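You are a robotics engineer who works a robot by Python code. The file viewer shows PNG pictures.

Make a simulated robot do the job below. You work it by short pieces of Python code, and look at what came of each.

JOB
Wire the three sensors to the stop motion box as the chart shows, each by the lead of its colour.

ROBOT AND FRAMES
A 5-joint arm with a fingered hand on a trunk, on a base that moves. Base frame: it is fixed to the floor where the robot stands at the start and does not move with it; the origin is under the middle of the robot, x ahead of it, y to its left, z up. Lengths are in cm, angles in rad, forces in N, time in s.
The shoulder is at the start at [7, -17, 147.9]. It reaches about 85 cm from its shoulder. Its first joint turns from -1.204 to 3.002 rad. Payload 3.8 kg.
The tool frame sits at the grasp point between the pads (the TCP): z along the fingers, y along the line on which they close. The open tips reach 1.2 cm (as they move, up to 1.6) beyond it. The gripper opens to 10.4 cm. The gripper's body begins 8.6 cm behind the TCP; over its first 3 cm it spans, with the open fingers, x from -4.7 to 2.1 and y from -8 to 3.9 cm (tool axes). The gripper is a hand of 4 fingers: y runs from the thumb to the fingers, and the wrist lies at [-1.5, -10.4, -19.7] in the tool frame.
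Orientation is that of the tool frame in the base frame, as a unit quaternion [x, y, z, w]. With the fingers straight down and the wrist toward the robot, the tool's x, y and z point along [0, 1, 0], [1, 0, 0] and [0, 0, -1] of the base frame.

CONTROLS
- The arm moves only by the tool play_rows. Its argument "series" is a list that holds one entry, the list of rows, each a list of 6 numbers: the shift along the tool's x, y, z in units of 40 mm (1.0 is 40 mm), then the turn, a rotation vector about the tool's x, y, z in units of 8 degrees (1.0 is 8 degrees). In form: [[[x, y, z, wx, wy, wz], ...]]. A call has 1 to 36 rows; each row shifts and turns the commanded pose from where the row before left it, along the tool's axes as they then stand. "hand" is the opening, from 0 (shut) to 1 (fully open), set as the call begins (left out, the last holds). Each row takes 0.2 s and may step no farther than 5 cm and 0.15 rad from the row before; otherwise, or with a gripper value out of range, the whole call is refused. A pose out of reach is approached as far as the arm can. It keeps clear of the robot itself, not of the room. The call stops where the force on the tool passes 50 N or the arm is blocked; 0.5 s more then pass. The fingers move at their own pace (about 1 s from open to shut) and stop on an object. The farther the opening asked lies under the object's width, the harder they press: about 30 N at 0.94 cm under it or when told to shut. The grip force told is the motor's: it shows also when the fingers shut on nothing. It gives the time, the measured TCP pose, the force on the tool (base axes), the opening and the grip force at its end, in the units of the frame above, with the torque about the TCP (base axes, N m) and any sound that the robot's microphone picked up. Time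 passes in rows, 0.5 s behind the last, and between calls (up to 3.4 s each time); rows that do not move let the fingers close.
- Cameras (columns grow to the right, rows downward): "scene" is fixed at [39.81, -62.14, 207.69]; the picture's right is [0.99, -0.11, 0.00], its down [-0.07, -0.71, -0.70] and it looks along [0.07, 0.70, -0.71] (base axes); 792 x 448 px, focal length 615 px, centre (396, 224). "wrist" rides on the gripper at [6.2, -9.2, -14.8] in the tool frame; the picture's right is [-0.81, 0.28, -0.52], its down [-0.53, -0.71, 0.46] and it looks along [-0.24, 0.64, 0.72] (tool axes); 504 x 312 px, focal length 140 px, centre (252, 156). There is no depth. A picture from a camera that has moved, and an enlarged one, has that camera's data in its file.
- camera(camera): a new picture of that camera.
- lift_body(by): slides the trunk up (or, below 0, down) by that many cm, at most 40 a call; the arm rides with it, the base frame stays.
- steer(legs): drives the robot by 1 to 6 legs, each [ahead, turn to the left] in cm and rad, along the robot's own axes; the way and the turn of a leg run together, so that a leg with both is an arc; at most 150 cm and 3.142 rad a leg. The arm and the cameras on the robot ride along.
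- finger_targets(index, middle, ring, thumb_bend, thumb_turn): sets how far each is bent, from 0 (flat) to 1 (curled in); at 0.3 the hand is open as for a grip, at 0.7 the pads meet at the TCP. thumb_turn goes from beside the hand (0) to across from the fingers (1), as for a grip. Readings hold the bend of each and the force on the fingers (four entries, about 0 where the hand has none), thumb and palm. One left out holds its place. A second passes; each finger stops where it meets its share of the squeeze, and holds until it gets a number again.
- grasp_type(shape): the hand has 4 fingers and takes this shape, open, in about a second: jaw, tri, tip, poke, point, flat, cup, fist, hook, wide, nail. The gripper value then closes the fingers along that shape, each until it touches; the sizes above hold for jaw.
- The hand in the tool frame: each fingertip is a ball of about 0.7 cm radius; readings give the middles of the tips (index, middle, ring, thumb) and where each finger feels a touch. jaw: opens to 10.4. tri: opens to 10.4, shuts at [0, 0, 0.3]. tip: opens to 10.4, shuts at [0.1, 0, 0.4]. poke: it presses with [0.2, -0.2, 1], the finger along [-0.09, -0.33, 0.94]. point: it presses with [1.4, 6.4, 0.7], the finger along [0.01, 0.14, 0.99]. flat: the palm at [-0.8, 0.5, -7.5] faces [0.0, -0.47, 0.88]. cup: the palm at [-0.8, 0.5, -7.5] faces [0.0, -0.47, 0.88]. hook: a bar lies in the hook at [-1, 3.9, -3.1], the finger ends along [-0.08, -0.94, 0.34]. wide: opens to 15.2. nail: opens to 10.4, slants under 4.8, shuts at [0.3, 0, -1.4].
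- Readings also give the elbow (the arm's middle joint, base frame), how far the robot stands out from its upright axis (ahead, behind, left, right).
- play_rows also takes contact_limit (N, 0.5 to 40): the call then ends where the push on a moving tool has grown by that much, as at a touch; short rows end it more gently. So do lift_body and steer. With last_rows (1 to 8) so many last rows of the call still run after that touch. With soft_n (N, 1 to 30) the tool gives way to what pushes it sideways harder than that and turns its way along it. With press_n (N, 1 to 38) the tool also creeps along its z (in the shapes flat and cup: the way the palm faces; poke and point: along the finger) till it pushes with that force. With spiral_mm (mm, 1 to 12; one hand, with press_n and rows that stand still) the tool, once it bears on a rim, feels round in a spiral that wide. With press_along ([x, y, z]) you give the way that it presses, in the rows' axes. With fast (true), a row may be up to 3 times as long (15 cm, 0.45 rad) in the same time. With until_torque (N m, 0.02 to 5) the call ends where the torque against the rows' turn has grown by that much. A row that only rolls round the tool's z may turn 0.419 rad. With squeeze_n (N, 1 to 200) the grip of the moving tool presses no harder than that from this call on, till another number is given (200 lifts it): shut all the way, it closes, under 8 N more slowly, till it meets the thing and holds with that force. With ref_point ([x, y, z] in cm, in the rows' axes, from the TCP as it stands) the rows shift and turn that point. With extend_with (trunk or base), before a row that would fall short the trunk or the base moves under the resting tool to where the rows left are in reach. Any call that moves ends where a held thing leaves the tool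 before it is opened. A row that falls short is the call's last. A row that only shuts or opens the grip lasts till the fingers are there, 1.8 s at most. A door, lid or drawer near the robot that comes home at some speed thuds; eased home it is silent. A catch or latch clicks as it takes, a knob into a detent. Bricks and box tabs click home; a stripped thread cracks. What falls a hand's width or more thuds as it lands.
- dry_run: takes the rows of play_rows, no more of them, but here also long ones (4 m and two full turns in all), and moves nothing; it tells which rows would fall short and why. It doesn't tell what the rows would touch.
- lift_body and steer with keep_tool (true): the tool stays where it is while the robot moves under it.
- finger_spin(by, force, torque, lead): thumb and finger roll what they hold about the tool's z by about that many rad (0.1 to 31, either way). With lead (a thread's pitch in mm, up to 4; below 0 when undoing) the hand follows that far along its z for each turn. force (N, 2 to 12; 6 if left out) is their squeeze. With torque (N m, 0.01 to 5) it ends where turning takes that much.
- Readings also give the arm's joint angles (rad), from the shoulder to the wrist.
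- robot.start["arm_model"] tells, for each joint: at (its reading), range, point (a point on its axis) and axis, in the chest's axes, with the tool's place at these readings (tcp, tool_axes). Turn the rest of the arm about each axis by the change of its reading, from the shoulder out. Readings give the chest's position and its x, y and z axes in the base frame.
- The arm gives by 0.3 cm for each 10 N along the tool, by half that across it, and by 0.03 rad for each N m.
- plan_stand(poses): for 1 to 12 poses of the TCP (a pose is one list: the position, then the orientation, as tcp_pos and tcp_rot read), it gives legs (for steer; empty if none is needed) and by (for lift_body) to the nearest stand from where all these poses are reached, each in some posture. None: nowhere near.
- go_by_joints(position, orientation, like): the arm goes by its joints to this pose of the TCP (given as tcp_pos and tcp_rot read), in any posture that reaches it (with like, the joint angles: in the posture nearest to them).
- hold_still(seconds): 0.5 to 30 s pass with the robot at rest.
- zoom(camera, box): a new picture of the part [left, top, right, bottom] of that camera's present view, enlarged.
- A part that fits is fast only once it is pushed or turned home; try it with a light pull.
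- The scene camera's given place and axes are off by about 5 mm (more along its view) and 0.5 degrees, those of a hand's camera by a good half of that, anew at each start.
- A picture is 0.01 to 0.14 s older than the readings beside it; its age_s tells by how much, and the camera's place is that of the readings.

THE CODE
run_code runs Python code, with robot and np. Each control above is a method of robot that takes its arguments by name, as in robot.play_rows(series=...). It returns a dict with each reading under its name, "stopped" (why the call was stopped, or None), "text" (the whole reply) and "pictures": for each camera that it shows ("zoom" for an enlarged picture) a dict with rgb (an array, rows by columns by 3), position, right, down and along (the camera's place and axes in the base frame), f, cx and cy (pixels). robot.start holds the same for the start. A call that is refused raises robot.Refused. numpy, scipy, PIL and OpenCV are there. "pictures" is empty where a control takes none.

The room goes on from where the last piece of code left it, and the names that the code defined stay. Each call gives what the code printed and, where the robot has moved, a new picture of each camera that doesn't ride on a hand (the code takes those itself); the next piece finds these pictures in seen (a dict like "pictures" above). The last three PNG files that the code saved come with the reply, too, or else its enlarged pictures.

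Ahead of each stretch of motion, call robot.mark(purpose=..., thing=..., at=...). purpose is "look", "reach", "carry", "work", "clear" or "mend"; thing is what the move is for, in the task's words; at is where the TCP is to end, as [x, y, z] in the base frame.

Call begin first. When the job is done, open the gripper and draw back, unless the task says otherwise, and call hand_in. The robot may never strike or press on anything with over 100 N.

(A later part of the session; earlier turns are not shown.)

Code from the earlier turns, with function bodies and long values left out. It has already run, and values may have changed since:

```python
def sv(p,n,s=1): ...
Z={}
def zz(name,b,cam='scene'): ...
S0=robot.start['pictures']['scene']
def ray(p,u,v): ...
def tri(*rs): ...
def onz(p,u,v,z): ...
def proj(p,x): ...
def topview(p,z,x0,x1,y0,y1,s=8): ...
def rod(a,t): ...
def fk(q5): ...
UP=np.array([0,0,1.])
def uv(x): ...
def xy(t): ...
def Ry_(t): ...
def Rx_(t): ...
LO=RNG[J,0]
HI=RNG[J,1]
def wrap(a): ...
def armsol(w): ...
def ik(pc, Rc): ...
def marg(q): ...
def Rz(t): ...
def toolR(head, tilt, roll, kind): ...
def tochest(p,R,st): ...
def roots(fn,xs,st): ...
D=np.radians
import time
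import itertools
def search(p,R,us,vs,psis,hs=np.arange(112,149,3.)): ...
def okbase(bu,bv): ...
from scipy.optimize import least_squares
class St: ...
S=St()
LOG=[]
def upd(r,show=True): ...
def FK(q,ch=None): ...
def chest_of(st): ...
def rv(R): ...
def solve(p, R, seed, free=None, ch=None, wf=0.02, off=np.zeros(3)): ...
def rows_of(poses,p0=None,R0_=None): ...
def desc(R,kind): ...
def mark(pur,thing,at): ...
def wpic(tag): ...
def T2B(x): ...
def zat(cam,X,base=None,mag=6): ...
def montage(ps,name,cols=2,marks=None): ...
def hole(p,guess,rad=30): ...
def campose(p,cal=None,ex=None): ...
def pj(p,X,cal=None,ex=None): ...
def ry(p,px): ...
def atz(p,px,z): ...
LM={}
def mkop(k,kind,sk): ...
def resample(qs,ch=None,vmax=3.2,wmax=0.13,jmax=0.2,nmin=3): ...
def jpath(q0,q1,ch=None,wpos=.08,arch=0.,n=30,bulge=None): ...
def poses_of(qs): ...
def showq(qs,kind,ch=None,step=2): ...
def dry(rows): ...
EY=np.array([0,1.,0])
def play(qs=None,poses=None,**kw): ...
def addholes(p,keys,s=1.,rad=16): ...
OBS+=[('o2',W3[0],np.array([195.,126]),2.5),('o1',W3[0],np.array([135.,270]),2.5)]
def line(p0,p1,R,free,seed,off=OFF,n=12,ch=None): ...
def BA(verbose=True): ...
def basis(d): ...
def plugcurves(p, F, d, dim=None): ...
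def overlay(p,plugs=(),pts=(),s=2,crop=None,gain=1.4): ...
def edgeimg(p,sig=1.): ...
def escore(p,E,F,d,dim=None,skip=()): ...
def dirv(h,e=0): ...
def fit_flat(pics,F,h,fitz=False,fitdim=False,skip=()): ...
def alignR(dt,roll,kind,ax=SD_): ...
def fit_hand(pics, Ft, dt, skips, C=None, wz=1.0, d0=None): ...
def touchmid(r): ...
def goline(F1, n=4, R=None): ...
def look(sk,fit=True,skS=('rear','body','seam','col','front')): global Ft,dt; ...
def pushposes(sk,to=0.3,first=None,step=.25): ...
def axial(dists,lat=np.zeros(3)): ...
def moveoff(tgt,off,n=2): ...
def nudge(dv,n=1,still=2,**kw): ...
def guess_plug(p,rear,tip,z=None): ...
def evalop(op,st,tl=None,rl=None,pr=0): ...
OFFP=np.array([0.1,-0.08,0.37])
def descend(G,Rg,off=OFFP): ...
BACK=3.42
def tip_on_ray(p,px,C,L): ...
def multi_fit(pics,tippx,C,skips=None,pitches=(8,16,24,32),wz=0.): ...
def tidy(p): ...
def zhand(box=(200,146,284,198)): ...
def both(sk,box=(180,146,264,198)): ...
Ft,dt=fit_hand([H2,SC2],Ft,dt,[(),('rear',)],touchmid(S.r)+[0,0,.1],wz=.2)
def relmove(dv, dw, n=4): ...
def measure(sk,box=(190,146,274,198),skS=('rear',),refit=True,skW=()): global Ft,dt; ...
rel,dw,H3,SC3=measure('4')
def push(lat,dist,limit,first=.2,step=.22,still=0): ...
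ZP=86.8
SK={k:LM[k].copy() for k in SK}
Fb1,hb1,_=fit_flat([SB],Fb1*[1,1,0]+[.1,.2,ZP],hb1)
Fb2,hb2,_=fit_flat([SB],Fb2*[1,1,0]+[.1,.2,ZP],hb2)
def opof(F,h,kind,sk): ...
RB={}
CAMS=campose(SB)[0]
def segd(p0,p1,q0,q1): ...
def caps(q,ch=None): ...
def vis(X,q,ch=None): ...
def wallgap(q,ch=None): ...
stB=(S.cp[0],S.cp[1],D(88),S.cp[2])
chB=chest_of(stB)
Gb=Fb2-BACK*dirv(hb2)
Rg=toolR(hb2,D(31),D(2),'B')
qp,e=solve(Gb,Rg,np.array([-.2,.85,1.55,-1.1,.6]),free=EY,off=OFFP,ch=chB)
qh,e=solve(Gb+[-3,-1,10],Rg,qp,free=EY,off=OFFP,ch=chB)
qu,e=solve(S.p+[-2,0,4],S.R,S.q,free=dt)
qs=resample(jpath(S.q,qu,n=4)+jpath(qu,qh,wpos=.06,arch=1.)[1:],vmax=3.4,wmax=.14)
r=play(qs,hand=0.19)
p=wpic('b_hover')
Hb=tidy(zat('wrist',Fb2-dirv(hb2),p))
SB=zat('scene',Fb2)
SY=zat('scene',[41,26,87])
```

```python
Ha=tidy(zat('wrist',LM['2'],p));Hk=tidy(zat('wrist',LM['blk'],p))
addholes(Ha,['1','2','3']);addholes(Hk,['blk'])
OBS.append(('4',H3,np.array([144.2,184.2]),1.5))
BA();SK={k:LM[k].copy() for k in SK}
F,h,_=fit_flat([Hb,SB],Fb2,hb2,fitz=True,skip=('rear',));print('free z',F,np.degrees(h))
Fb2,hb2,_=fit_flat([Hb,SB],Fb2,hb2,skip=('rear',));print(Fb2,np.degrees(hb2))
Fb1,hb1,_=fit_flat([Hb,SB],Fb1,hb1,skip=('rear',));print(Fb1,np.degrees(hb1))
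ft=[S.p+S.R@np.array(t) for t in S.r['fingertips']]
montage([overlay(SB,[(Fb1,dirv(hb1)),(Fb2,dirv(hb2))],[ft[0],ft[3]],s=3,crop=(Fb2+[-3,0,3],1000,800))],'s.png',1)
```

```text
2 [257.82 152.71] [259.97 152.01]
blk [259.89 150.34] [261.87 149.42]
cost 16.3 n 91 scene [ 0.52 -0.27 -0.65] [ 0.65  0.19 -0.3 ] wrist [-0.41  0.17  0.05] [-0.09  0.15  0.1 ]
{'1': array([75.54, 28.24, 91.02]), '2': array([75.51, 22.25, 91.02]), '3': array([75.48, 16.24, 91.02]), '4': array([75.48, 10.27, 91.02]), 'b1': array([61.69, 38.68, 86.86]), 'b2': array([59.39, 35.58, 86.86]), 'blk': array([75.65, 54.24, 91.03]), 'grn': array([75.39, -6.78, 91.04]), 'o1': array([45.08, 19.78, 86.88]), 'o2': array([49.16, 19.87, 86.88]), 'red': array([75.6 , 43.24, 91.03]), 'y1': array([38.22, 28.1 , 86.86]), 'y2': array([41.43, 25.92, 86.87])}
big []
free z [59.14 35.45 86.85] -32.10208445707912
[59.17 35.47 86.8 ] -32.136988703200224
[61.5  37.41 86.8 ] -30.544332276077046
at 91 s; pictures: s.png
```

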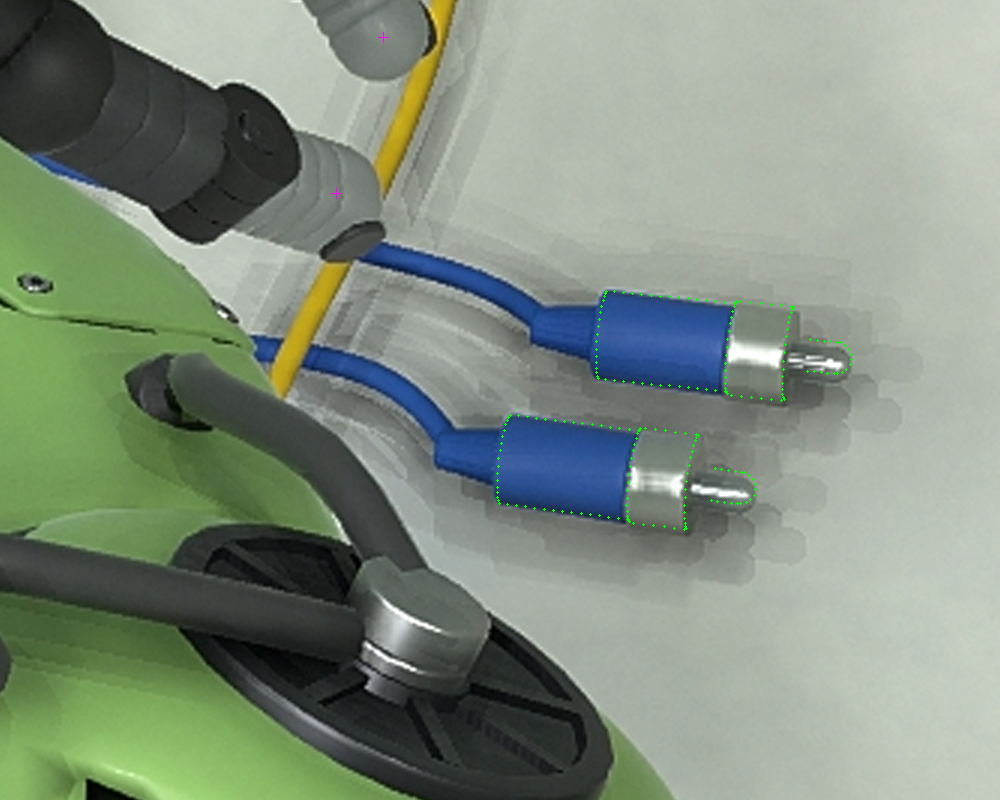

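```python
BACK=3.38;OFFP=np.array([0.0,-0.06,0.36])
Gb=Fb2-BACK*dirv(hb2);Rg=toolR(hb2,D(31),D(1.5),'B')
def descend(G,Rg,off=OFFP,mid=None):
    p0=S.p+S.R@off;q1,_=solve(G+UP*3,Rg,S.q,free=EY,off=off)
    qs=resample(jpath(S.q,q1,wpos=.3,n=8)+line(G+UP*3,G+UP*1.4,Rg,EY,q1,off=off,n=2)[1:],vmax=2.6);play(qs)
    qs=line(S.p+S.R@off,G+UP*.8,Rg,EY,S.q,n=1,off=off)[1:]+line(G+UP*.8,G-UP*.3,Rg,EY,S.q,n=4,off=off)[1:]
    r=play(poses=[FK(q)[:2] for q in qs],contact_limit=3)
    ft=[S.p+S.R@np.array(t) for t in r['fingertips']];print('tips',ft[0],ft[3],'mid-G',(ft[0]+ft[3])/2-G,desc(S.R,'B'));return r
r=descend(Gb,Rg)
ft=[S.p+S.R@np.array(t) for t in S.r['fingertips']]
H0=zhand((210,152,294,204));S0b=zat('scene',Fb2)
montage([overlay(H0,[(Fb2,dirv(hb2))],[Gb],gain=1.8)],'m.png',1);montage([overlay(S0b,[(Fb2,dirv(hb2))],[ft[0],ft[3]],s=3,crop=(Gb+[1,0,0],900,600))],'s.png',1)
```

```text
t 93.0 stop: None | p [56.46 37.36 88.54] q [-0.14  0.83  1.55 -1.12  0.58] chest [ -3.88   1.16 135.26] 86.9 | F [0.53 0.36 0.3 ] gap 1.89 grip 0.1 [0.0, 0.1, 0.0, 0.0, 0.0, 0.0]
    ["joints allow a turn about the tool's z of: [0.0, 0.0]"]
   err [ 0.28 -0.06  0.03] [ 0.23 -0.14  0.27]
t 94.8 stop: stopped in row 5: the force on the tool changed by as much as was asked; the commanded pose now lies on the row's line, as far along as the tool got | p [55.86 37.29 87.13] q [-0.15  0.81  1.53 -1.07  0.59] chest [ -3.74   1.2  135.16] 86.9 | F [0.65 0.43 3.  ] gap 1.83 grip 0.0 [0.1, 0.0, 0.0, 0.0, 2.6, 0.0]
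    ['touch: [-, -, -, [0.23, -2.05, 1.17]]', "joints allow a turn about the tool's z of: [0.0, 0.0]", "stopped in row 5: the force on the tool changed by as much as was asked; the commanded pose now lies on the row's line, as far along as the tool got"]
   err [-0.32 -0.12  0.32] [-0.16 -0.07 -0.26]
tips [56.96 38.64 86.79] [55.19 35.74 86.85] mid-G [-0.24 -0.08  0.02] {'yhead': np.float64(58.2), 'yroll': np.float64(1.5), 'tilt': np.float64(30.2)}
at 96 s; pictures: scene, m.png, s.png
```

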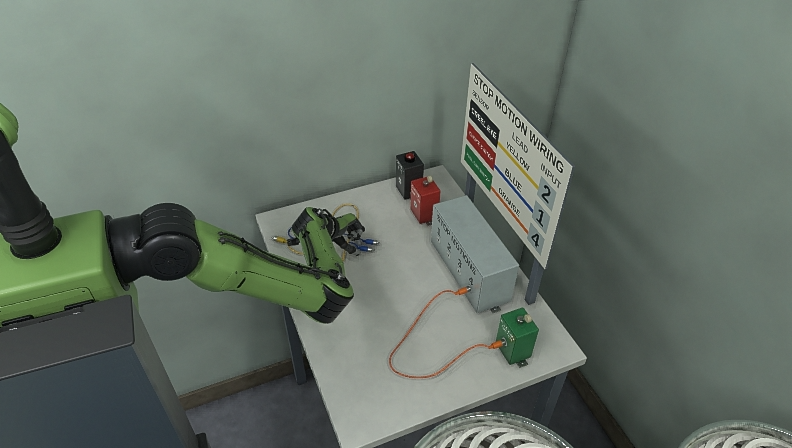

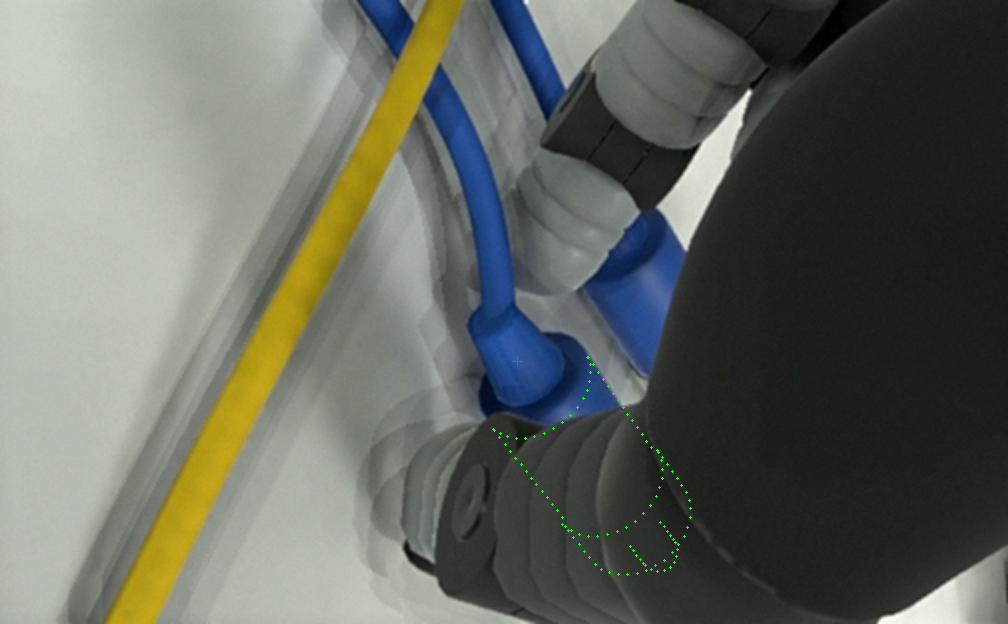

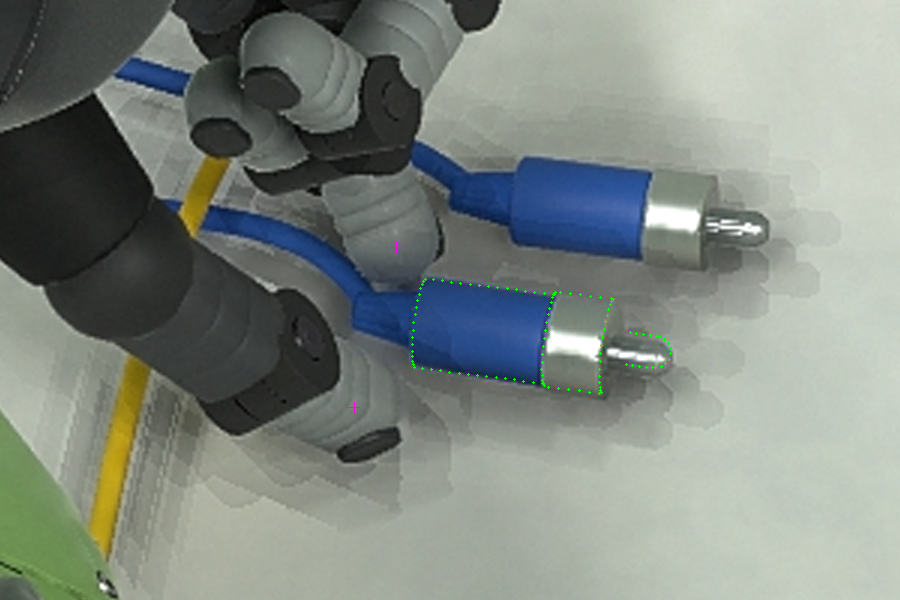

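```python
def shut(dv):
    q,e=solve(S.p+dv,S.R,S.q,free=EY);t0,Ra,_=FK(S.q);t1,Rb,_=FK(q)
    r=play(poses=[(S.p+dv,S.R@Ra.T@Rb)]*6,hand=0.0,squeeze_n=30);print(r['fingertips'][0],r['fingertips'][3]);return r
r=shut(dirv(hb2)*.15+[.05,.08,0.02])
H0=zhand((210,152,294,204));S0b=zat('scene',Fb2);S0b['tp'],S0b['tR']=H0['tp'],H0['tR']
F,h,_=fit_flat([S0b],Fb2+dirv(hb2)*.1,hb2,skip=('rear',));print(F,np.degrees(h))
Ft=H0['tR'].T@(F-H0['tp']);dt=H0['tR'].T@dirv(h);print(Ft,dt,Ft-dt*3.3)
montage([overlay(H0,[(F,dirv(h))],[],gain=1.8)],'m.png',1);montage([overlay(S0b,[(F,dirv(h))],[],s=3,crop=(Gb+[1,0,0],900,600))],'s.png',1)
```

```text
t 101.1 stop: None | p [55.83 37.31 87.34] q [-0.15  0.82  1.53 -1.07  0.59] chest [ -3.74   1.22 135.16] 86.9 | F [-0.82 -0.27  3.1 ] gap 0.02 grip 27.7 [16.5, 0.0, 0.1, 0.0, 31.2, 0.0]
    ['mean force: [-0.47, -0.14, 2.63]', 'touch: [[-0.06, -0.11, 0.71], -, -, [-0.35, -0.5, 0.72]]', "joints allow a turn about the tool's z of: [0.0, 0.0]"]
   err [-0.21  0.02  0.19] [-0.04 -0.17 -0.  ]
[0.25, 0.02, 0.32] [-0.58, -0.24, 0.05]
[59.73 36.04 86.8 ] -13.030173423482019
[-3.15  0.89  2.51] [-0.81  0.32  0.49] [-0.47 -0.17  0.89]
at 101 s; pictures: scene, m.png, s.png
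```

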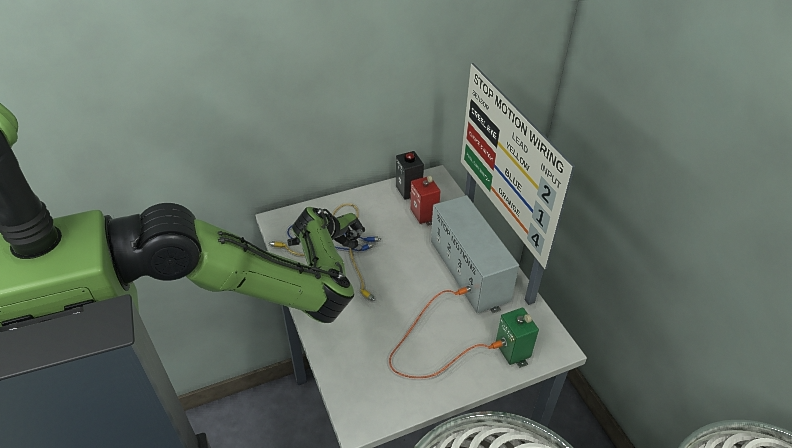

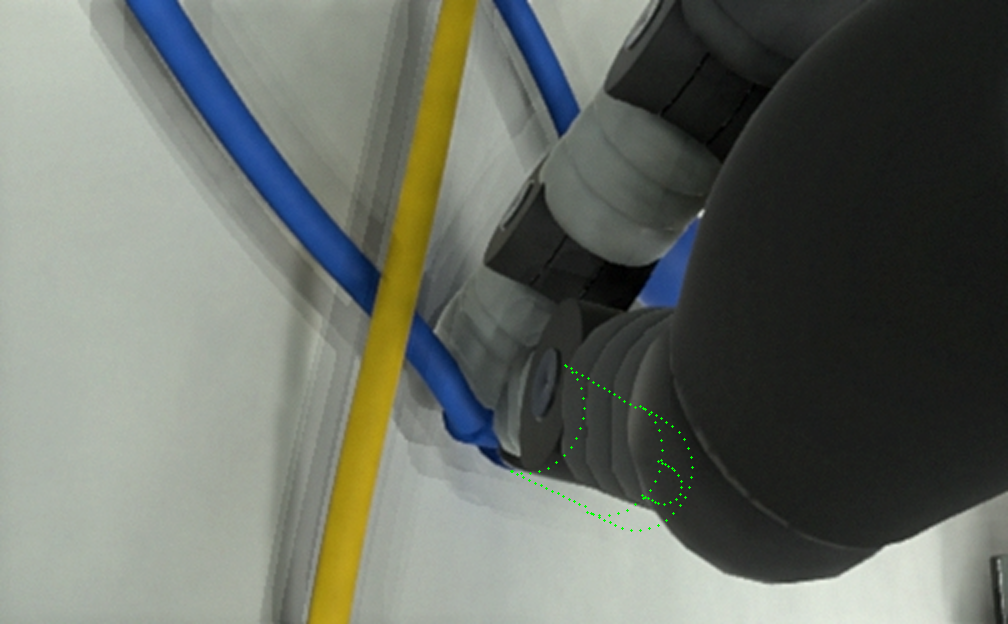

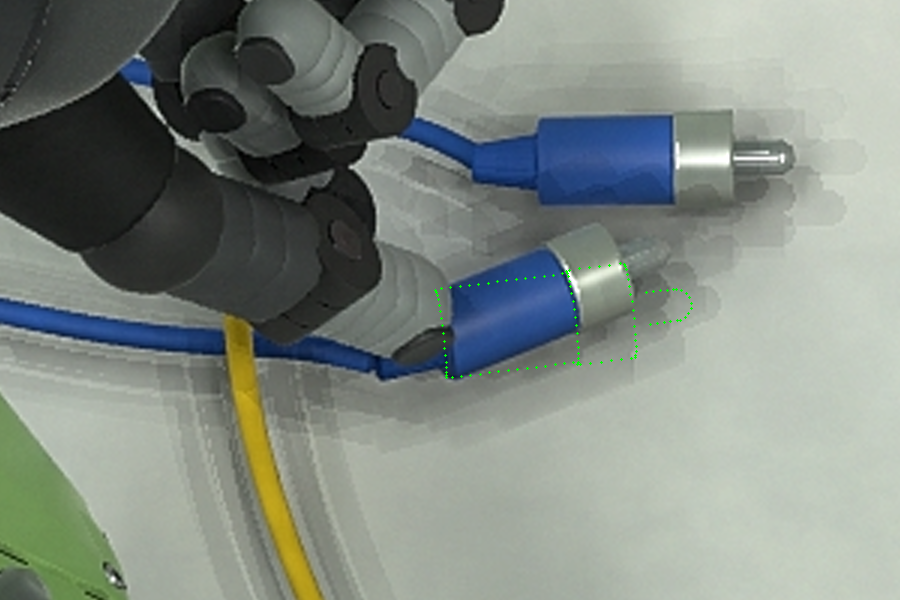

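```python
SA=zat('scene',[48,38,87],mag=3.5);sv(SA,'s.png')
p=wpic('x');p['cam']='wrist';tidy(p);sv(np.clip(p['rgb']*1.4,0,255).astype('u1'),'w.png',2)
print(atz(S0,(275,244),ZP),atz(S0,(366,294),ZP))
print(LOG[-1]['text'])
```

```text
[35.8  47.46 86.8 ] [52.4  21.65 86.8 ]
clock: 101.1
tcp_pos: [42.48, 52.0, 87.34]
tcp_rot: [0.128, 0.956, -0.021, 0.263]
wrist_force: [-0.7, -0.5, 3.1]
mean force: [-0.47, -0.14, 2.63]
moment: [0.0, -0.06, 0.02]
finger_gap: 0.02
grasp_force: 27.7
shape: tip
bend: [0.71, 0.96, 0.98, 0.72, 1.0]
finger forces: [16.5, 0.0, 0.1, 0.0, 31.2, 0.0]
fingertips: [[0.25, 0.02, 0.32], [-0.92, -0.32, -5.24], [-2.5, -0.63, -6.16], [-0.58, -0.24, 0.05]]
touch: [[-0.06, -0.11, 0.71], -, -, [-0.35, -0.5, 0.72]]
joint angles: [-0.148, 0.819, 0.0, 1.527, 0.0, -1.066, 0.588]
elbow: [34.93, 16.19, 111.89]
joints allow a turn about the tool's z of: [0.0, 0.0]
trunk travel left (down, up): [-80.5, 13.5]
robot x, y, heading: [-3.64, 0.2, 1.817]
stands out: [45.6, 27.2, 30.9, 60.7]
chest position: [-3.93, 0.07, 135.16]
chest axes: [[-0.2401, 0.9707, 0.0001], [-0.9707, -0.2401, -0.0002], [-0.0001, -0.0002, 1.0]]
at 101 s; pictures: s.png, w.png
```

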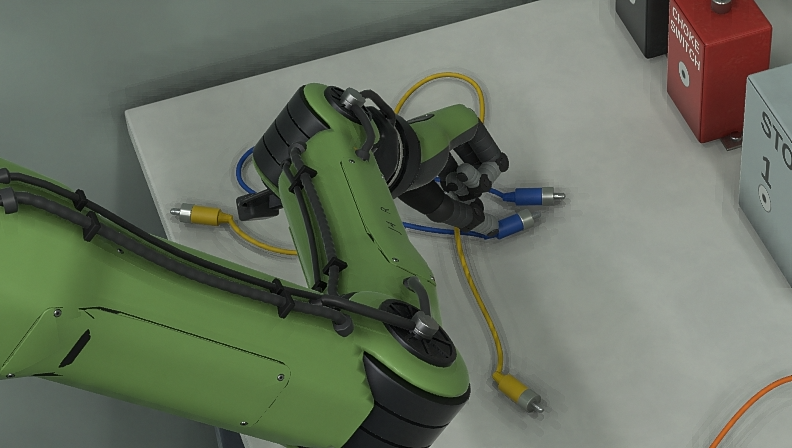

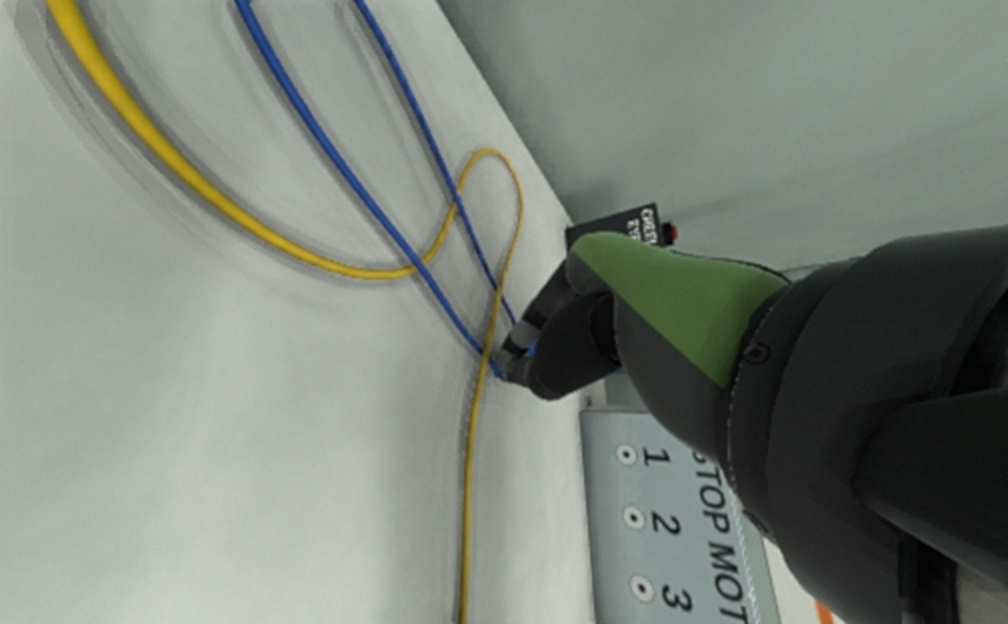

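```python
SY=zat('scene',[38,46,87]);SY2=zat('scene',[53,22,87])
k=SY['f']/SA['f'];tr=lambda p,a,b:(pj(p,atz(SA,a,ZP)),pj(p,atz(SA,b,ZP)))
Fy1,hy1,_=fit_flat([SY],*guess_plug(SY,*tr(SY,(219,216),(174,212)))[:2]);Fy2,hy2,_=fit_flat([SY2],*guess_plug(SY2,*tr(SY2,(504,382),(540,409)))[:2])
print(Fy1,np.degrees(hy1),Fy2,np.degrees(hy2))
montage([overlay(SY,[(Fy1,dirv(hy1))],s=2,crop=(Fy1,600,400)),overlay(SY2,[(Fy2,dirv(hy2))],s=2,crop=(Fy2,600,400))],'s.png',2)
BODY=2.1
def opof(F,h,kind,sk): return (kind,(F-BODY*dirv(h))[:2],np.degrees(h),sk)
def evalop(op,st,tl=None,rl=None,pr=0):
    kind,p_,h_,sk=op
    if tl is None: tl=[7,14,21,28,35] if kind=='A' else [26,32,38,44,50]
    if rl is None: rl=np.arange(-20,71,8) if kind=='A' else np.arange(-70,31,8)
    out=[]
    for a,b,s in roots(lambda x:(np.array([*p_,ZP+.45]),toolR(D(h_),x,D(pr),kind)),D(np.array(tl)),st):
        for ro,b2,s2 in roots(lambda x:(SK[sk]+[-2.4,0,.3],toolR(0,a,x,kind)),D(np.array(rl)),st):
            out.append((round(min(marg(s[0]),marg(s2[0])),2),round(np.degrees(a)),round(np.degrees(ro)),b,b2,s[0].round(2),s2[0].round(2)))
    return out
o=[];op=opof(Fy1,hy1,'A','blk');t=time.time()
for st in itertools.product(range(-9,13,3),range(0,28,3),range(45,116,6),(129,135,141)):
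    for r in evalop(op,(st[0],st[1],D(st[2]),st[3]),pr=-2): o.append((st,)+r)
o.sort(key=lambda r:-r[1]);print(len(o),time.time()-t)
for r in o[:12]:print('  ',r)
print('near the present line')
for r in [r for r in o if abs(r[0][0]+3)<=3 and r[0][3]==135][:12]:print('  ',r)
print('pick only, here');st=(S.cp[0],S.cp[1],D(86.9),S.cp[2])
for a,b,s in roots(lambda x:(np.array([*op[1],ZP+.45]),toolR(hy1,x,D(-2),'A')),D(np.arange(-20,50,6)),st): print(np.degrees(a),b,s[0])
```

```text
[35.06 47.76 86.8 ] 149.8819305820334 [53.37 19.75 86.8 ] -65.62007480027034
117 12.798349618911743
   ((12, 18, 75, 141), 0.4, 10, 16, 0, 0, array([-0.48,  0.07,  2.03, -0.85,  0.38]), array([ 0.72,  0.47,  0.6 , -1.61,  2.6 ]))
   ((12, 9, 81, 135), 0.37, 12, 21, 0, 0, array([-0.28,  0.13,  2.1 , -1.12,  0.52]), array([ 0.91,  0.53,  0.44, -1.57,  2.63]))
   ((12, 6, 75, 129), 0.35, 14, 30, 0, 0, array([-0.08, -0.02,  2.15, -1.35,  0.33]), array([ 0.96,  0.42,  0.65, -1.65,  2.66]))
   ((12, 18, 69, 141), 0.35, 9, 21, 0, 0, array([-0.43, -0.05,  2.  , -0.88,  0.17]), array([ 0.76,  0.38,  0.61, -1.56,  2.56]))
   ((12, 21, 69, 141), 0.35, 8, 17, 0, 0, array([-0.51, -0.02,  2.05, -0.85,  0.18]), array([ 0.7 ,  0.41,  0.7 , -1.66,  2.53]))
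   ((12, 12, 75, 135), 0.34, 12, 22, 0, 0, array([-0.3 ,  0.02,  2.13, -1.12,  0.34]), array([ 0.84,  0.45,  0.64, -1.66,  2.62]))
   ((9, 24, 81, 141), 0.33, 14, 4, 0, 0, array([-0.74,  0.4 ,  2.07, -0.62,  0.82]), array([ 0.6 ,  0.62,  0.6 , -1.68,  2.59]))
   ((6, 27, 81, 141), 0.29, 20, 4, 0, 0, array([-0.86,  0.6 ,  2.  , -0.37,  1.1 ]), array([ 0.5 ,  0.67,  0.68, -1.63,  2.65]))
   ((9, 27, 75, 141), 0.29, 9, 5, 0, 0, array([-0.73,  0.3 ,  2.11, -0.68,  0.6 ]), array([ 0.62,  0.57,  0.65, -1.72,  2.5 ]))
   ((12, 15, 69, 135), 0.29, 11, 23, 0, 0, array([-0.34, -0.09,  2.15, -1.11,  0.16]), array([ 0.78,  0.38,  0.79, -1.72,  2.58]))
   ((0, 21, 75, 129), 0.28, 31, 23, 0, 0, array([-0.84,  1.23,  2.13, -0.3 ,  1.77]), array([ 0.65,  0.67,  0.93, -1.64,  2.72]))
   ((0, 27, 81, 141), 0.28, 26, 13, 0, 0, array([-0.87,  0.81,  1.82, -0.11,  1.37]), array([ 0.6 ,  0.72,  0.44, -1.32,  2.68]))
near the present line
   ((0, 27, 75, 135), 0.27, 19, 13, 0, 0, array([-0.89,  0.99,  2.11, -0.43,  1.39]), array([ 0.7 ,  0.69,  0.61, -1.57,  2.5 ]))
pick only, here
-8.833966428588585 0 [ 0.    0.48  1.74 -1.21  0.55]
at 101 s; pictures: s.png
```

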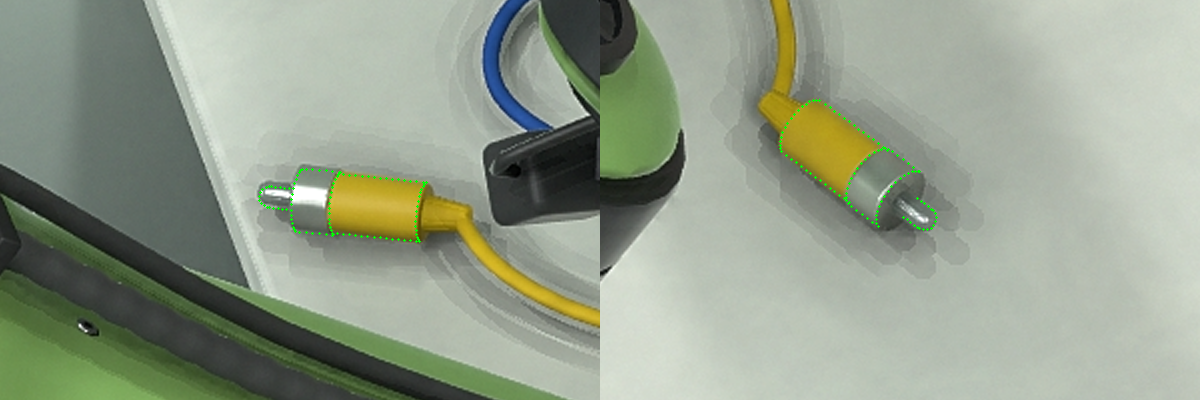

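```python
o=[];t=time.time()
for st in itertools.product(range(-3,16,3),range(0,28,3),range(51,100,6),(120,125,130,135,140)):
    s_=(st[0],st[1],D(st[2]),st[3])
    for r in evalop(op,s_,tl=[10,17,24,31,38],rl=np.arange(20,71,8),pr=-2):
        w=wallgap(r[6],chest_of(s_))[0]
        if w>2 and r[6][2]>.6: o.append((st,)+r+(w,))
o.sort(key=lambda r:-r[1]);print(len(o),time.time()-t)
for r in o[:25]:print('  ',r)
```

```text
150 12.114797592163086
   ((12, 6, 75, 130), 0.34, 14, 30, 0, 0, array([-0.1 , -0.02,  2.12, -1.31,  0.33]), array([ 0.96,  0.42,  0.62, -1.62,  2.66]), np.float64(3.9))
   ((12, 0, 75, 120), 0.29, 16, 39, 0, 0, array([ 0.21, -0.06,  2.15, -1.63,  0.34]), array([ 1.1 ,  0.4 ,  0.67, -1.66,  2.71]), np.float64(6.6))
   ((12, 9, 69, 135), 0.28, 13, 33, 0, 0, array([-0.17, -0.13,  2.01, -1.13,  0.17]), array([ 0.88,  0.33,  0.62, -1.49,  2.65]), np.float64(5.1))
   ((12, 9, 69, 130), 0.27, 14, 32, 0, 0, array([-0.14, -0.14,  2.15, -1.31,  0.17]), array([ 0.87,  0.34,  0.81, -1.68,  2.65]), np.float64(4.7))
   ((-3, 27, 63, 125), 0.26, 24, 26, 0, 0, array([-0.84,  1.52,  2.25, -0.39,  1.82]), array([ 0.83,  0.58,  0.89, -1.68,  2.47]), np.float64(2.2))
   ((9, 9, 69, 125), 0.26, 11, 31, 0, 0, array([-0.02, -0.06,  2.25, -1.53,  0.2 ]), array([ 1.05,  0.39,  0.62, -1.7 ,  2.54]), np.float64(4.5))
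   ((12, 6, 69, 130), 0.25, 15, 37, 0, 0, array([-0.06, -0.15,  2.07, -1.29,  0.18]), array([ 0.92,  0.31,  0.72, -1.56,  2.69]), np.float64(6.1))
   ((15, 9, 75, 135), 0.25, 16, 27, 0, 0, array([-0.25, -0.08,  2.07, -1.09,  0.3 ]), array([ 0.74,  0.39,  0.85, -1.68,  2.75]), np.float64(3.0))
   ((9, 12, 63, 130), 0.24, 11, 33, 0, 0, array([-0.13, -0.16,  2.16, -1.34,  0.03]), array([ 0.98,  0.3 ,  0.63, -1.59,  2.53]), np.float64(5.2))
   ((12, 6, 69, 125), 0.24, 16, 37, 0, 0, array([ 0.  , -0.16,  2.19, -1.48,  0.19]), array([ 0.93,  0.33,  0.88, -1.71,  2.69]), np.float64(6.2))
   ((15, 9, 75, 140), 0.24, 15, 29, 0, 0, array([-0.26, -0.07,  1.9 , -0.92,  0.31]), array([ 0.76,  0.37,  0.65, -1.47,  2.76]), np.float64(3.4))
   ((15, 15, 69, 140), 0.24, 13, 26, 0, 0, array([-0.38, -0.16,  1.99, -0.9 ,  0.12]), array([ 0.66,  0.33,  0.87, -1.62,  2.68]), np.float64(2.5))
   ((9, 12, 63, 125), 0.23, 12, 33, 0, 0, array([-0.06, -0.17,  2.28, -1.53,  0.05]), array([ 0.98,  0.31,  0.81, -1.75,  2.53]), np.float64(5.2))
   ((12, 3, 69, 125), 0.23, 18, 42, 0, 0, array([ 0.08, -0.17,  2.09, -1.45,  0.21]), array([ 0.97,  0.3 ,  0.78, -1.59,  2.74]), np.float64(6.7))
   ((12, 6, 75, 125), 0.23, 14, 29, 0, 0, array([-0.03, -0.02,  2.24, -1.5 ,  0.33]), array([ 0.97,  0.44,  0.76, -1.78,  2.64]), np.float64(3.9))
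   ((15, 3, 81, 130), 0.23, 17, 28, 0, 0, array([-0.09,  0.02,  2.1 , -1.28,  0.47]), array([ 0.89,  0.46,  0.71, -1.68,  2.77]), np.float64(3.2))
   ((15, 6, 75, 130), 0.23, 17, 32, 0, 0, array([-0.13, -0.1 ,  2.14, -1.27,  0.31]), array([ 0.8 ,  0.38,  0.93, -1.73,  2.77]), np.float64(4.3))
   ((15, 6, 81, 135), 0.23, 16, 25, 0, 0, array([-0.22,  0.03,  2.04, -1.09,  0.48]), array([ 0.81,  0.46,  0.67, -1.62,  2.77]), np.float64(2.1))
   ((15, 12, 69, 140), 0.23, 14, 31, 0, 0, array([-0.3 , -0.17,  1.93, -0.92,  0.13]), array([ 0.7 ,  0.3 ,  0.8 , -1.52,  2.71]), np.float64(4.1))
   ((12, 0, 69, 125), 0.22, 19, 47, 0, 0, array([ 0.15, -0.18,  1.99, -1.42,  0.22]), array([ 1.02,  0.27,  0.66, -1.45,  2.78]), np.float64(6.9))
   ((12, 3, 69, 120), 0.22, 19, 43, 0, 0, array([ 0.16, -0.18,  2.19, -1.63,  0.23]), array([ 0.99,  0.31,  0.91, -1.72,  2.74]), np.float64(6.7))
   ((12, 12, 69, 130), 0.22, 13, 27, 0, 0, array([-0.22, -0.12,  2.23, -1.31,  0.16]), array([ 0.83,  0.37,  0.89, -1.79,  2.61]), np.float64(3.1))
   ((15, 0, 81, 125), 0.22, 17, 33, 0, 0, array([ 0.05,  0.01,  2.13, -1.45,  0.47]), array([ 0.97,  0.46,  0.74, -1.71,  2.78]), np.float64(5.0))
   ((15, 6, 75, 135), 0.22, 17, 32, 0, 0, array([-0.17, -0.09,  1.99, -1.09,  0.31]), array([ 0.79,  0.37,  0.76, -1.56,  2.78]), np.float64(4.8))
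   ((15, 9, 69, 140), 0.22, 15, 36, 0, 0, array([-0.22, -0.18,  1.85, -0.92,  0.14]), array([ 0.75,  0.28,  0.71, -1.4 ,  2.75]), np.float64(5.9))
at 101 s; pictures: none, as the robot has not moved
```

```python
o=[];t=time.time()
for st in itertools.product(np.arange(-7,6,2.),range(14,28,2),range(54,85,4),(122,126,130,135)):
    s_=(st[0],st[1],D(st[2]),st[3])
    for r in evalop(op,s_,tl=[12,18,24,30,36,42],rl=np.arange(20,61,8),pr=-2):
        w=wallgap(r[6],chest_of(s_))[0]
        if w>2 and r[6][2]>.6: o.append((tuple(float(x) for x in st),)+r+(float(w),))
o.sort(key=lambda r:-r[1]);print(len(o),time.time()-t)
for r in o[:16]:print('  ',r)
Fb2n,hb2n,_=fit_flat([S0b],atz(S0b,pj(S0b,F)+[-8,-17],ZP),D(-1),skip=('rear',));Fb1,hb1,_=fit_flat([S0b],Fb1+[.6,.5,0],D(-25));print(Fb2n,np.degrees(hb2n),Fb1,np.degrees(hb1))
montage([overlay(S0b,[(Fb2n,dirv(hb2n)),(Fb1,dirv(hb1))],s=3,crop=(Fb2n,900,600))],'s.png',1)
for nm,op2 in (('y2',opof(Fy2,hy2,'B','2')),('b2',opof(Fb2n,hb2n,'B','1')),('b1',opof(Fb1,hb1,'B','red'))):
    oo=[]
    for st in itertools.product(range(-15,4,4),range(0,28,4),range(30,111,6),(122,128,134)):
        for r in evalop(op2,(st[0],st[1],D(st[2]),st[3]),tl=[28,35,42],pr=1): oo.append((st,)+r[:3]+(float(r[6][2]),))
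    oo.sort(key=lambda r:-r[1]);RB[nm]=oo;print(nm,len(oo),oo[:10])
```

```text
11 4.74338698387146
   ((-3.0, 22.0, 70.0, 126.0), 0.32, 27, 27, 0, 0, array([-0.83,  1.46,  2.18, -0.36,  1.88]), array([ 0.84,  0.64,  0.77, -1.59,  2.56]), 2.1)
   ((1.0, 26.0, 66.0, 126.0), 0.24, 35, 30, 0, 0, array([-0.87,  1.33,  2.21, -0.23,  1.79]), array([ 0.56,  0.6 ,  1.27, -1.74,  2.77]), 2.1)
   ((3.0, 14.0, 78.0, 122.0), 0.2, 33, 29, 0, 0, array([-0.74,  1.44,  2.29, -0.49,  2.05]), array([ 0.73,  0.67,  1.06, -1.78,  2.8 ]), 2.2)
   ((-7.0, 26.0, 70.0, 130.0), 0.15, 42, 34, 0, 0, array([-0.83,  1.26,  1.79,  0.23,  1.85]), array([ 0.64,  0.69,  0.82, -1.32,  2.85]), 2.9)
   ((-7.0, 22.0, 74.0, 130.0), 0.14, 41, 35, 0, 0, array([-0.8 ,  1.25,  1.78,  0.18,  1.89]), array([ 0.71,  0.71,  0.68, -1.25,  2.87]), 3.3)
   ((-5.0, 18.0, 78.0, 130.0), 0.11, 40, 35, 0, 0, array([-0.78,  1.22,  1.83,  0.06,  1.9 ]), array([ 0.72,  0.72,  0.65, -1.28,  2.89]), 3.2)
   ((-3.0, 22.0, 74.0, 130.0), 0.11, 40, 31, 0, 0, array([-0.82,  1.21,  1.92,  0.03,  1.83]), array([ 0.59,  0.69,  0.93, -1.45,  2.89]), 2.1)
   ((1.0, 16.0, 74.0, 122.0), 0.1, 39, 37, 0, 0, array([-0.75,  1.44,  2.2 , -0.28,  2.06]), array([ 0.68,  0.64,  1.14, -1.68,  2.9 ]), 3.8)
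   ((-5.0, 22.0, 74.0, 130.0), 0.09, 42, 34, 0, 0, array([-0.81,  1.22,  1.83,  0.14,  1.87]), array([ 0.62,  0.7 ,  0.84, -1.35,  2.91]), 2.8)
   ((5.0, 18.0, 74.0, 122.0), 0.09, 38, 33, 0, 0, array([-0.78,  1.35,  2.33, -0.42,  1.96]), array([ 0.57,  0.64,  1.35, -1.86,  2.92]), 2.8)
   ((3.0, 20.0, 70.0, 122.0), 0.03, 42, 39, 0, 0, array([-0.78,  1.37,  2.26, -0.25,  1.97]), array([ 0.56,  0.61,  1.38, -1.76,  2.97]), 4.0)
[59.78 36.89 86.8 ] 5.046628879339409 [62.24 38.11 86.8 ] -29.44634163069411
y2 79 [((-11, 24, 54, 128), 0.57, 36, -63, 0.69), ((-7, 20, 66, 134), 0.52, 31, -70, 0.57), ((-7, 24, 60, 134), 0.52, 28, -67, 0.6), ((-11, 20, 60, 128), 0.5, 38, -65, 0.69), ((-7, 16, 72, 134), 0.49, 34, 1, 0.93), ((-7, 8, 78, 134), 0.47, 35, 2, 0.94), ((-7, 20, 54, 128), 0.46, 29, -60, 0.82), ((-7, 24, 48, 128), 0.46, 29, -58, 0.84), ((-11, 24, 48, 128), 0.44, 31, -54, 0.48), ((-7, 16, 60, 128), 0.44, 30, -62, 0.79)]
b2 34 [((-3, 8, 78, 134), 0.68, 41, -67, 0.74), ((-7, 4, 84, 134), 0.67, 41, 4, 0.95), ((-7, 0, 90, 134), 0.63, 40, 4, 0.84), ((1, 0, 84, 134), 0.63, 41, -65, 0.74), ((-7, 16, 72, 134), 0.62, 40, 8, 0.99), ((-7, 16, 72, 134), 0.61, 40, -68, 0.65), ((-3, 20, 66, 134), 0.6, 41, -69, 1.03), ((-11, 20, 66, 128), 0.57, 42, -66, 0.69), ((-7, 12, 78, 134), 0.56, 36, 6, 0.93), ((-3, 20, 66, 134), 0.54, 41, 0, 1.3)]
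b1 190 [((1, 0, 90, 134), 0.87, 33, 24, 0.91), ((1, 8, 84, 134), 0.83, 32, 19, 1.12), ((-3, 0, 90, 128), 0.81, 42, 19, 1.0), ((-3, 4, 84, 128), 0.81, 40, 23, 1.06), ((1, 4, 90, 134), 0.81, 35, 14, 1.08), ((-3, 8, 84, 134), 0.79, 35, 25, 0.83), ((1, 0, 96, 134), 0.79, 37, 11, 1.01), ((1, 12, 78, 134), 0.77, 31, 25, 1.12), ((-3, 4, 90, 134), 0.76, 37, 20, 0.79), ((-3, 16, 78, 134), 0.75, 34, 22, 0.98)]
at 101 s; pictures: s.png
```

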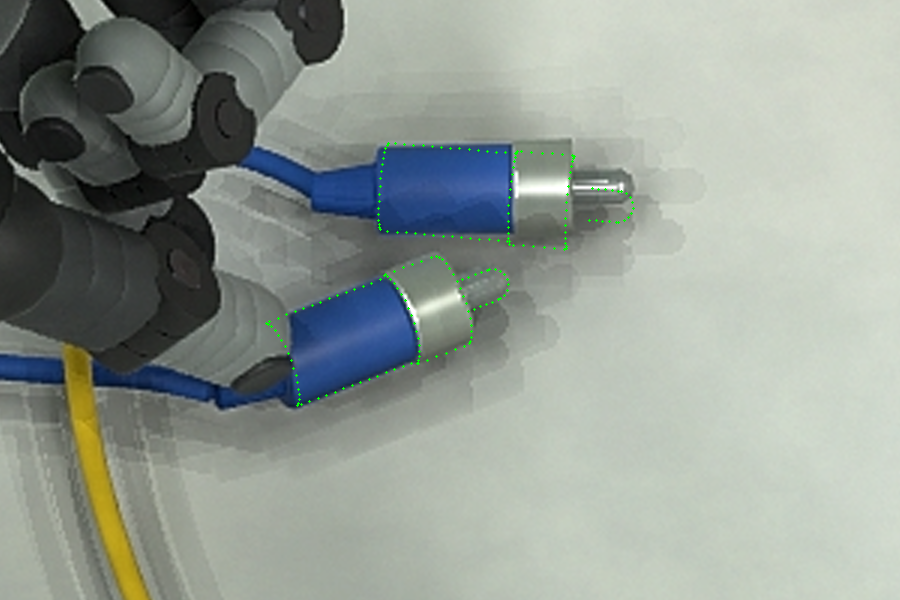

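```python
def softpick(G,h,kind,tilt,roll,seed,ch=None,off=OFFP,st=(2.,1.2,12.)):
    d=dirv(h)
    def f(q):
        t,R,_=FK(q,ch);y=R[:,1];x=R[:,0]*(1 if kind=='A' else -1)
        return np.r_[(t+R@off-G)*30,np.degrees(y@d)/st[0],(np.degrees(y[2])-roll)/st[1],(np.degrees(np.arctan2(x[2],-R[2,2]))-tilt)/st[2]]
    s=least_squares(f,np.clip(seed,LO+.06,HI-.06),bounds=(LO+.05,HI-.05));return s.x,s.fun[3:]*st
Gy=Fy1-BODY*dirv(hy1)
for L,tu in ((21,-17),(18,-14),(24,-20),(15,-11),(21,-11)):
  for hh in (122,126,130):
    m=D(86.9+tu/2);st=(S.cp[0]+L*np.cos(m),S.cp[1]+L*np.sin(m),D(86.9+tu),hh);ch=chest_of(st)
    q,e=softpick(Gy,hy1,'A',24,2,np.array([-.83,1.46,2.18,-.36,1.88]),ch);R=FK(q,ch)[1];d_=R.T@dirv(hy1)
    qi,e2=solve(SK['blk']+[-2.2,0,0],alignR(d_,D(30),'A'),np.array([.84,.64,.77,-1.59,2.56]),free=d_,off=OFFP,ch=ch)
    print(L,tu,hh,np.round(st[:2],1),'pick',q,e,'ins',qi,round(e2,2),desc(FK(qi,ch)[1],'A')['yroll'],wallgap(qi,ch)[0],vis(SK['blk'],qi,ch))
```

```text
21 -17 122 [ 0.5 21.8] pick [-0.75  1.2   1.9   0.41  2.07] [ 1.75 -0.08 40.66] ins [ 0.49  0.69  1.4  -1.66  2.98] 6.67 -37.8 5.2 ('palm2', np.float64(1.6))
21 -17 126 [ 0.5 21.8] pick [-0.79  1.2   2.13 -0.16  1.82] [-3.8   1.87 17.52] ins [ 0.58  0.61  1.19 -1.66  2.96] 0.0 -35.8 2.7 ('palm2', np.float64(2.6))
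21 -17 130 [ 0.5 21.8] pick [-0.72  0.82  2.06 -0.19  1.58] [-14.89   5.96  19.82] ins [ 0.74  0.57  0.85 -1.62  2.98] 1.23 -32.9 1.0 ('palm2', np.float64(2.2))
18 -14 122 [-0.6 18.9] pick [-0.83  1.7   2.38 -0.72  2.06] [-0.14  0.03 -6.83] ins [ 1.    0.67  0.67 -1.74  2.42] 0.0 -23.9 1.7 ('palm2', np.float64(-0.3))
18 -14 126 [-0.6 18.9] pick [-0.76  1.22  2.08 -0.15  1.88] [-3.31  1.65 17.61] ins [ 0.63  0.64  1.06 -1.59  2.97] 0.0 -36.4 3.0 ('palm2', np.float64(2.6))
18 -14 130 [-0.6 18.9] pick [-0.69  0.86  1.99 -0.14  1.67] [-13.97   5.35  22.08] ins [ 0.8   0.61  0.71 -1.51  2.98] 2.0 -34.8 1.8 ('palm2', np.float64(2.0))
24 -20 122 [ 1.7 24.6] pick [-0.79  1.21  1.96  0.39  2.03] [ 1.53 -0.05 39.87] ins [ 0.45  0.67  1.5  -1.71  2.98] 6.35 -38.1 5.1 ('palm2', np.float64(1.7))
24 -20 126 [ 1.7 24.6] pick [-0.83  1.17  2.18 -0.17  1.76] [-4.54  2.19 17.5 ] ins [ 0.53  0.59  1.3  -1.73  2.96] 0.0 -35.5 2.6 ('palm2', np.float64(2.6))
24 -20 130 [ 1.7 24.6] pick [-0.76  0.78  2.13 -0.26  1.47] [-15.84   6.7   16.88] ins [ 0.69  0.54  0.98 -1.71  2.98] 0.25 -31.4 0.3 ('palm2', np.float64(2.4))
15 -11 122 [-1.5 16. ] pick [-0.84  1.8   2.34 -0.75  2.17] [-0.23  0.14 -9.36] ins [ 1.17  0.71  0.34 -1.55  2.38] 0.0 -28.2 3.5 ('palm2', np.float64(-0.7))
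15 -11 126 [-1.5 16. ] pick [-0.73  1.23  2.02 -0.13  1.94] [-3.04  1.52 17.86] ins [ 0.69  0.67  0.93 -1.51  2.98] 0.02 -37.7 3.4 ('palm2', np.float64(2.6))
15 -11 130 [-1.5 16. ] pick [-0.65  0.88  1.92 -0.09  1.75] [-13.14   4.82  24.06] ins [ 0.89  0.64  0.51 -1.36  2.98] 2.67 -37.6 2.8 ('palm2', np.float64(1.8))
21 -11 122 [-0.6 22. ] pick [-0.92  1.81  2.46 -0.91  1.54] [ 26.49  -2.47 -34.19] ins [ 1.13  0.79  0.38 -1.65  1.64] 0.0 -19.4 -1.2 ('palm1', np.float64(-1.2))
21 -11 126 [-0.6 22. ] pick [-0.87  1.43  2.39 -0.87  1.75] [ -0.19  -0.06 -14.07] ins [ 1.05  0.74  0.39 -1.64  2.3 ] 0.0 -18.6 0.0 ('palm2', np.float64(-0.4))
21 -11 130 [-0.6 22. ] pick [-0.85  1.22  2.19 -0.5   1.66] [ 0.   -0.04 -2.54] ins [ 0.8   0.7   0.65 -1.61  2.52] 0.0 -18.0 -0.6 ('palm2', np.float64(0.5))
at 101 s; pictures: none, as the robot has not moved
```

```python
L,tu=18,-14.5;m=D(86.9+tu/2)
for hh in (121,122,123,124):
    stY=(S.cp[0]+L*np.cos(m),S.cp[1]+L*np.sin(m),D(86.9+tu),hh);ch=chest_of(stY)
    q,e=softpick(Gy,hy1,'A',24,2,np.array([-.83,1.6,2.3,-.6,2.]),ch,st=(2,1.2,4));R=FK(q,ch)[1];d_=R.T@dirv(hy1)
    qi,e2=solve(SK['blk']+[-2.2,0,0],alignR(d_,D(30),'A'),np.array([.84,.64,.77,-1.59,2.56]),free=d_,off=OFFP,ch=ch)
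    print(hh,'pick',q,e,'ins',qi,round(e2,2),desc(FK(qi,ch)[1],'A')['yroll'],wallgap(qi,ch)[0],vis(SK['blk'],qi,ch))
    if hh==122: qY=q
qu,e=solve(S.p+[-1,0,4],S.R,S.q,free=EY)
qs=resample(jpath(S.q,qu,n=4)+jpath(qu,qY,wpos=.06,arch=2.)[1:],vmax=3.4,wmax=.14);showq(qs,'A',step=2);print([wallgap(q) for q in qs[::3]])
dry(rows_of(poses_of(qs)))
```

```text
121 pick [-0.82  1.74  2.42 -0.78  2.11] [-1.48  0.51 -7.55] ins [ 1.03  0.66  0.64 -1.76  2.42] 0.0 -24.6 1.9 ('palm2', np.float64(-0.3))
122 pick [-0.81  1.66  2.36 -0.67  2.05] [-0.69  0.1  -4.06] ins [ 0.95  0.65  0.74 -1.75  2.48] 0.0 -24.7 1.8 ('palm2', np.float64(-0.0))
123 pick [-0.8   1.56  2.3  -0.55  1.99] [0.01 0.   0.08] ins [ 0.87  0.65  0.84 -1.73  2.55] 0.0 -25.5 1.9 ('palm2', np.float64(0.4))
124 pick [-0.79  1.46  2.23 -0.4   1.94] [0.28 0.42 5.59] ins [ 0.77  0.64  0.95 -1.69  2.66] 0.0 -27.8 2.3 ('palm2', np.float64(1.0))
[55.75 37.39 88.34] [58.2, 1.6, -31.3] el [ 39.   5. 112.] wr [ 42.  33. 106.] [-0.15  0.83  1.56 -1.11  0.59]
[52.82 37.74 92.37] [59.9, 5.5, -30.1] el [ 40.   4. 114.] wr [ 39.  32. 109.] [-0.25  0.91  1.78 -1.2   0.71]
[47.1  38.57 94.83] [65.1, 12.0, -19.8] el [ 43.   1. 119.] wr [ 36.  28. 111.] [-0.44  1.06  2.   -1.08  1.02]
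[41.12 38.99 96.75] [69.1, 13.7, -9.1] el [ 45.   2. 124.] wr [ 34.  26. 113.] [-0.59  1.22  2.15 -0.96  1.31]
[35.01 38.95 98.24] [71.6, 11.9, 2.2] el [ 47.   4. 129.] wr [ 33.  25. 115.] [-0.7   1.39  2.25 -0.85  1.59]
[28.91 38.23 99.58] [73.1, 6.6, 13.8] el [ 48.   7. 133.] wr [ 31.  24. 117.] [-0.78  1.56  2.33 -0.73  1.88]
[ 25.64  37.49 100.31] [73.7, 2.1, 19.9] el [ 48.  10. 135.] wr [ 30.  25. 118.] [-0.81  1.66  2.36 -0.67  2.05]
[ 25.64  37.49 100.31] [73.7, 2.1, 19.9] el [ 48.  10. 135.] wr [ 30.  25. 118.] [-0.81  1.66  2.36 -0.67  2.05]
[(np.float64(19.5), np.float64(5.7)), (np.float64(19.9), np.float64(11.6)), (np.float64(20.5), np.float64(15.3)), (np.float64(21.1), np.float64(17.2)), (np.float64(21.8), np.float64(17.5))]
DRY: would fall short: row 11 (row 11: the arm can't take that pose from this posture; short by 2.2 cm and 0.07 rad; no clear posture reaches the last pose from here; it does with the tool turned by [-0.349, 0.367, 0.14] rad about the base axes; with extend_with the robot looks for a place from which the rows are in reach)
fingertips at the last pose, as now bent (base frame): [[13.4, 43.5, 99.9], [16.3, 43.1, 104.7], [18.1, 42.7, 104.9], [14.2, 43.3, 99.8]]
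at 101 s; pictures: scene
```

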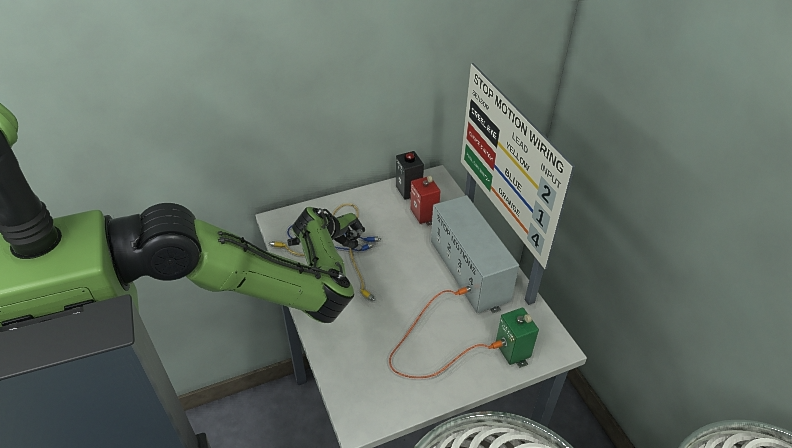

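```python
def dryq(qg,via=None):
    qs=resample(jpath(S.q,qu,n=2)+jpath(qu,qg,wpos=.06,arch=2.,n=10)[1:],vmax=3.4,wmax=.14)
    r=robot.dry_run(series=[rows_of(poses_of(qs))]);print(np.round(qg,2),len(qs),r['text'].split('\n')[0][:260]);return qs
for qg in ([-0.8,1.56,2.3,-0.55,1.99],[-0.79,1.46,2.23,-0.4,1.94],[-.85,1.22,2.19,-.5,1.66],[-.5,1.66,2.36,-.67,2.05],[-0.81,1.66,2.2,-0.67,2.05],[-0.02,-0.06,2.25,-1.53,0.2],[-0.1,-0.02,2.12,-1.31,0.33]):
    dryq(np.array(qg))
```

```text
[-0.8   1.56  2.3  -0.55  1.99] 13 would fall short: row 11 (row 11: the arm can't take that pose from this posture; short by 3.2 cm and 0.122 rad; no clear posture reaches the last pose from here; with extend_with the robot looks for a place from which the rows are in reach)
[-0.79  1.46  2.23 -0.4   1.94] 13 would fall short: row 11 (row 11: the arm can't take that pose from this posture; short by 3.0 cm and 0.14 rad; no clear posture reaches the last pose from here; with extend_with the robot looks for a place from which the rows are in reach)
[-0.85  1.22  2.19 -0.5   1.66] 12 would fall short: row 11 (row 11: the arm can't take that pose from this posture; short by 1.1 cm and 0.052 rad; no clear posture reaches the last pose from here; it does with the tool turned by [-0.017, -0.524, -0.017] rad about the base axes; with extend_wit
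[-0.5   1.66  2.36 -0.67  2.05] 15 every row is in reach
[-0.81  1.66  2.2  -0.67  2.05] 11 would fall short: row 10 (row 10: the arm can't take that pose from this posture; short by 1.3 cm and 0.052 rad; no clear posture reaches the last pose from here; it does with the tool turned by [-0.017, -0.262, -0.017] rad about the base axes; with extend_wit
[-0.02 -0.06  2.25 -1.53  0.2 ] 17 every row is in reach
[-0.1  -0.02  2.12 -1.31  0.33] 17 every row is in reach
at 101 s; pictures: scene
```

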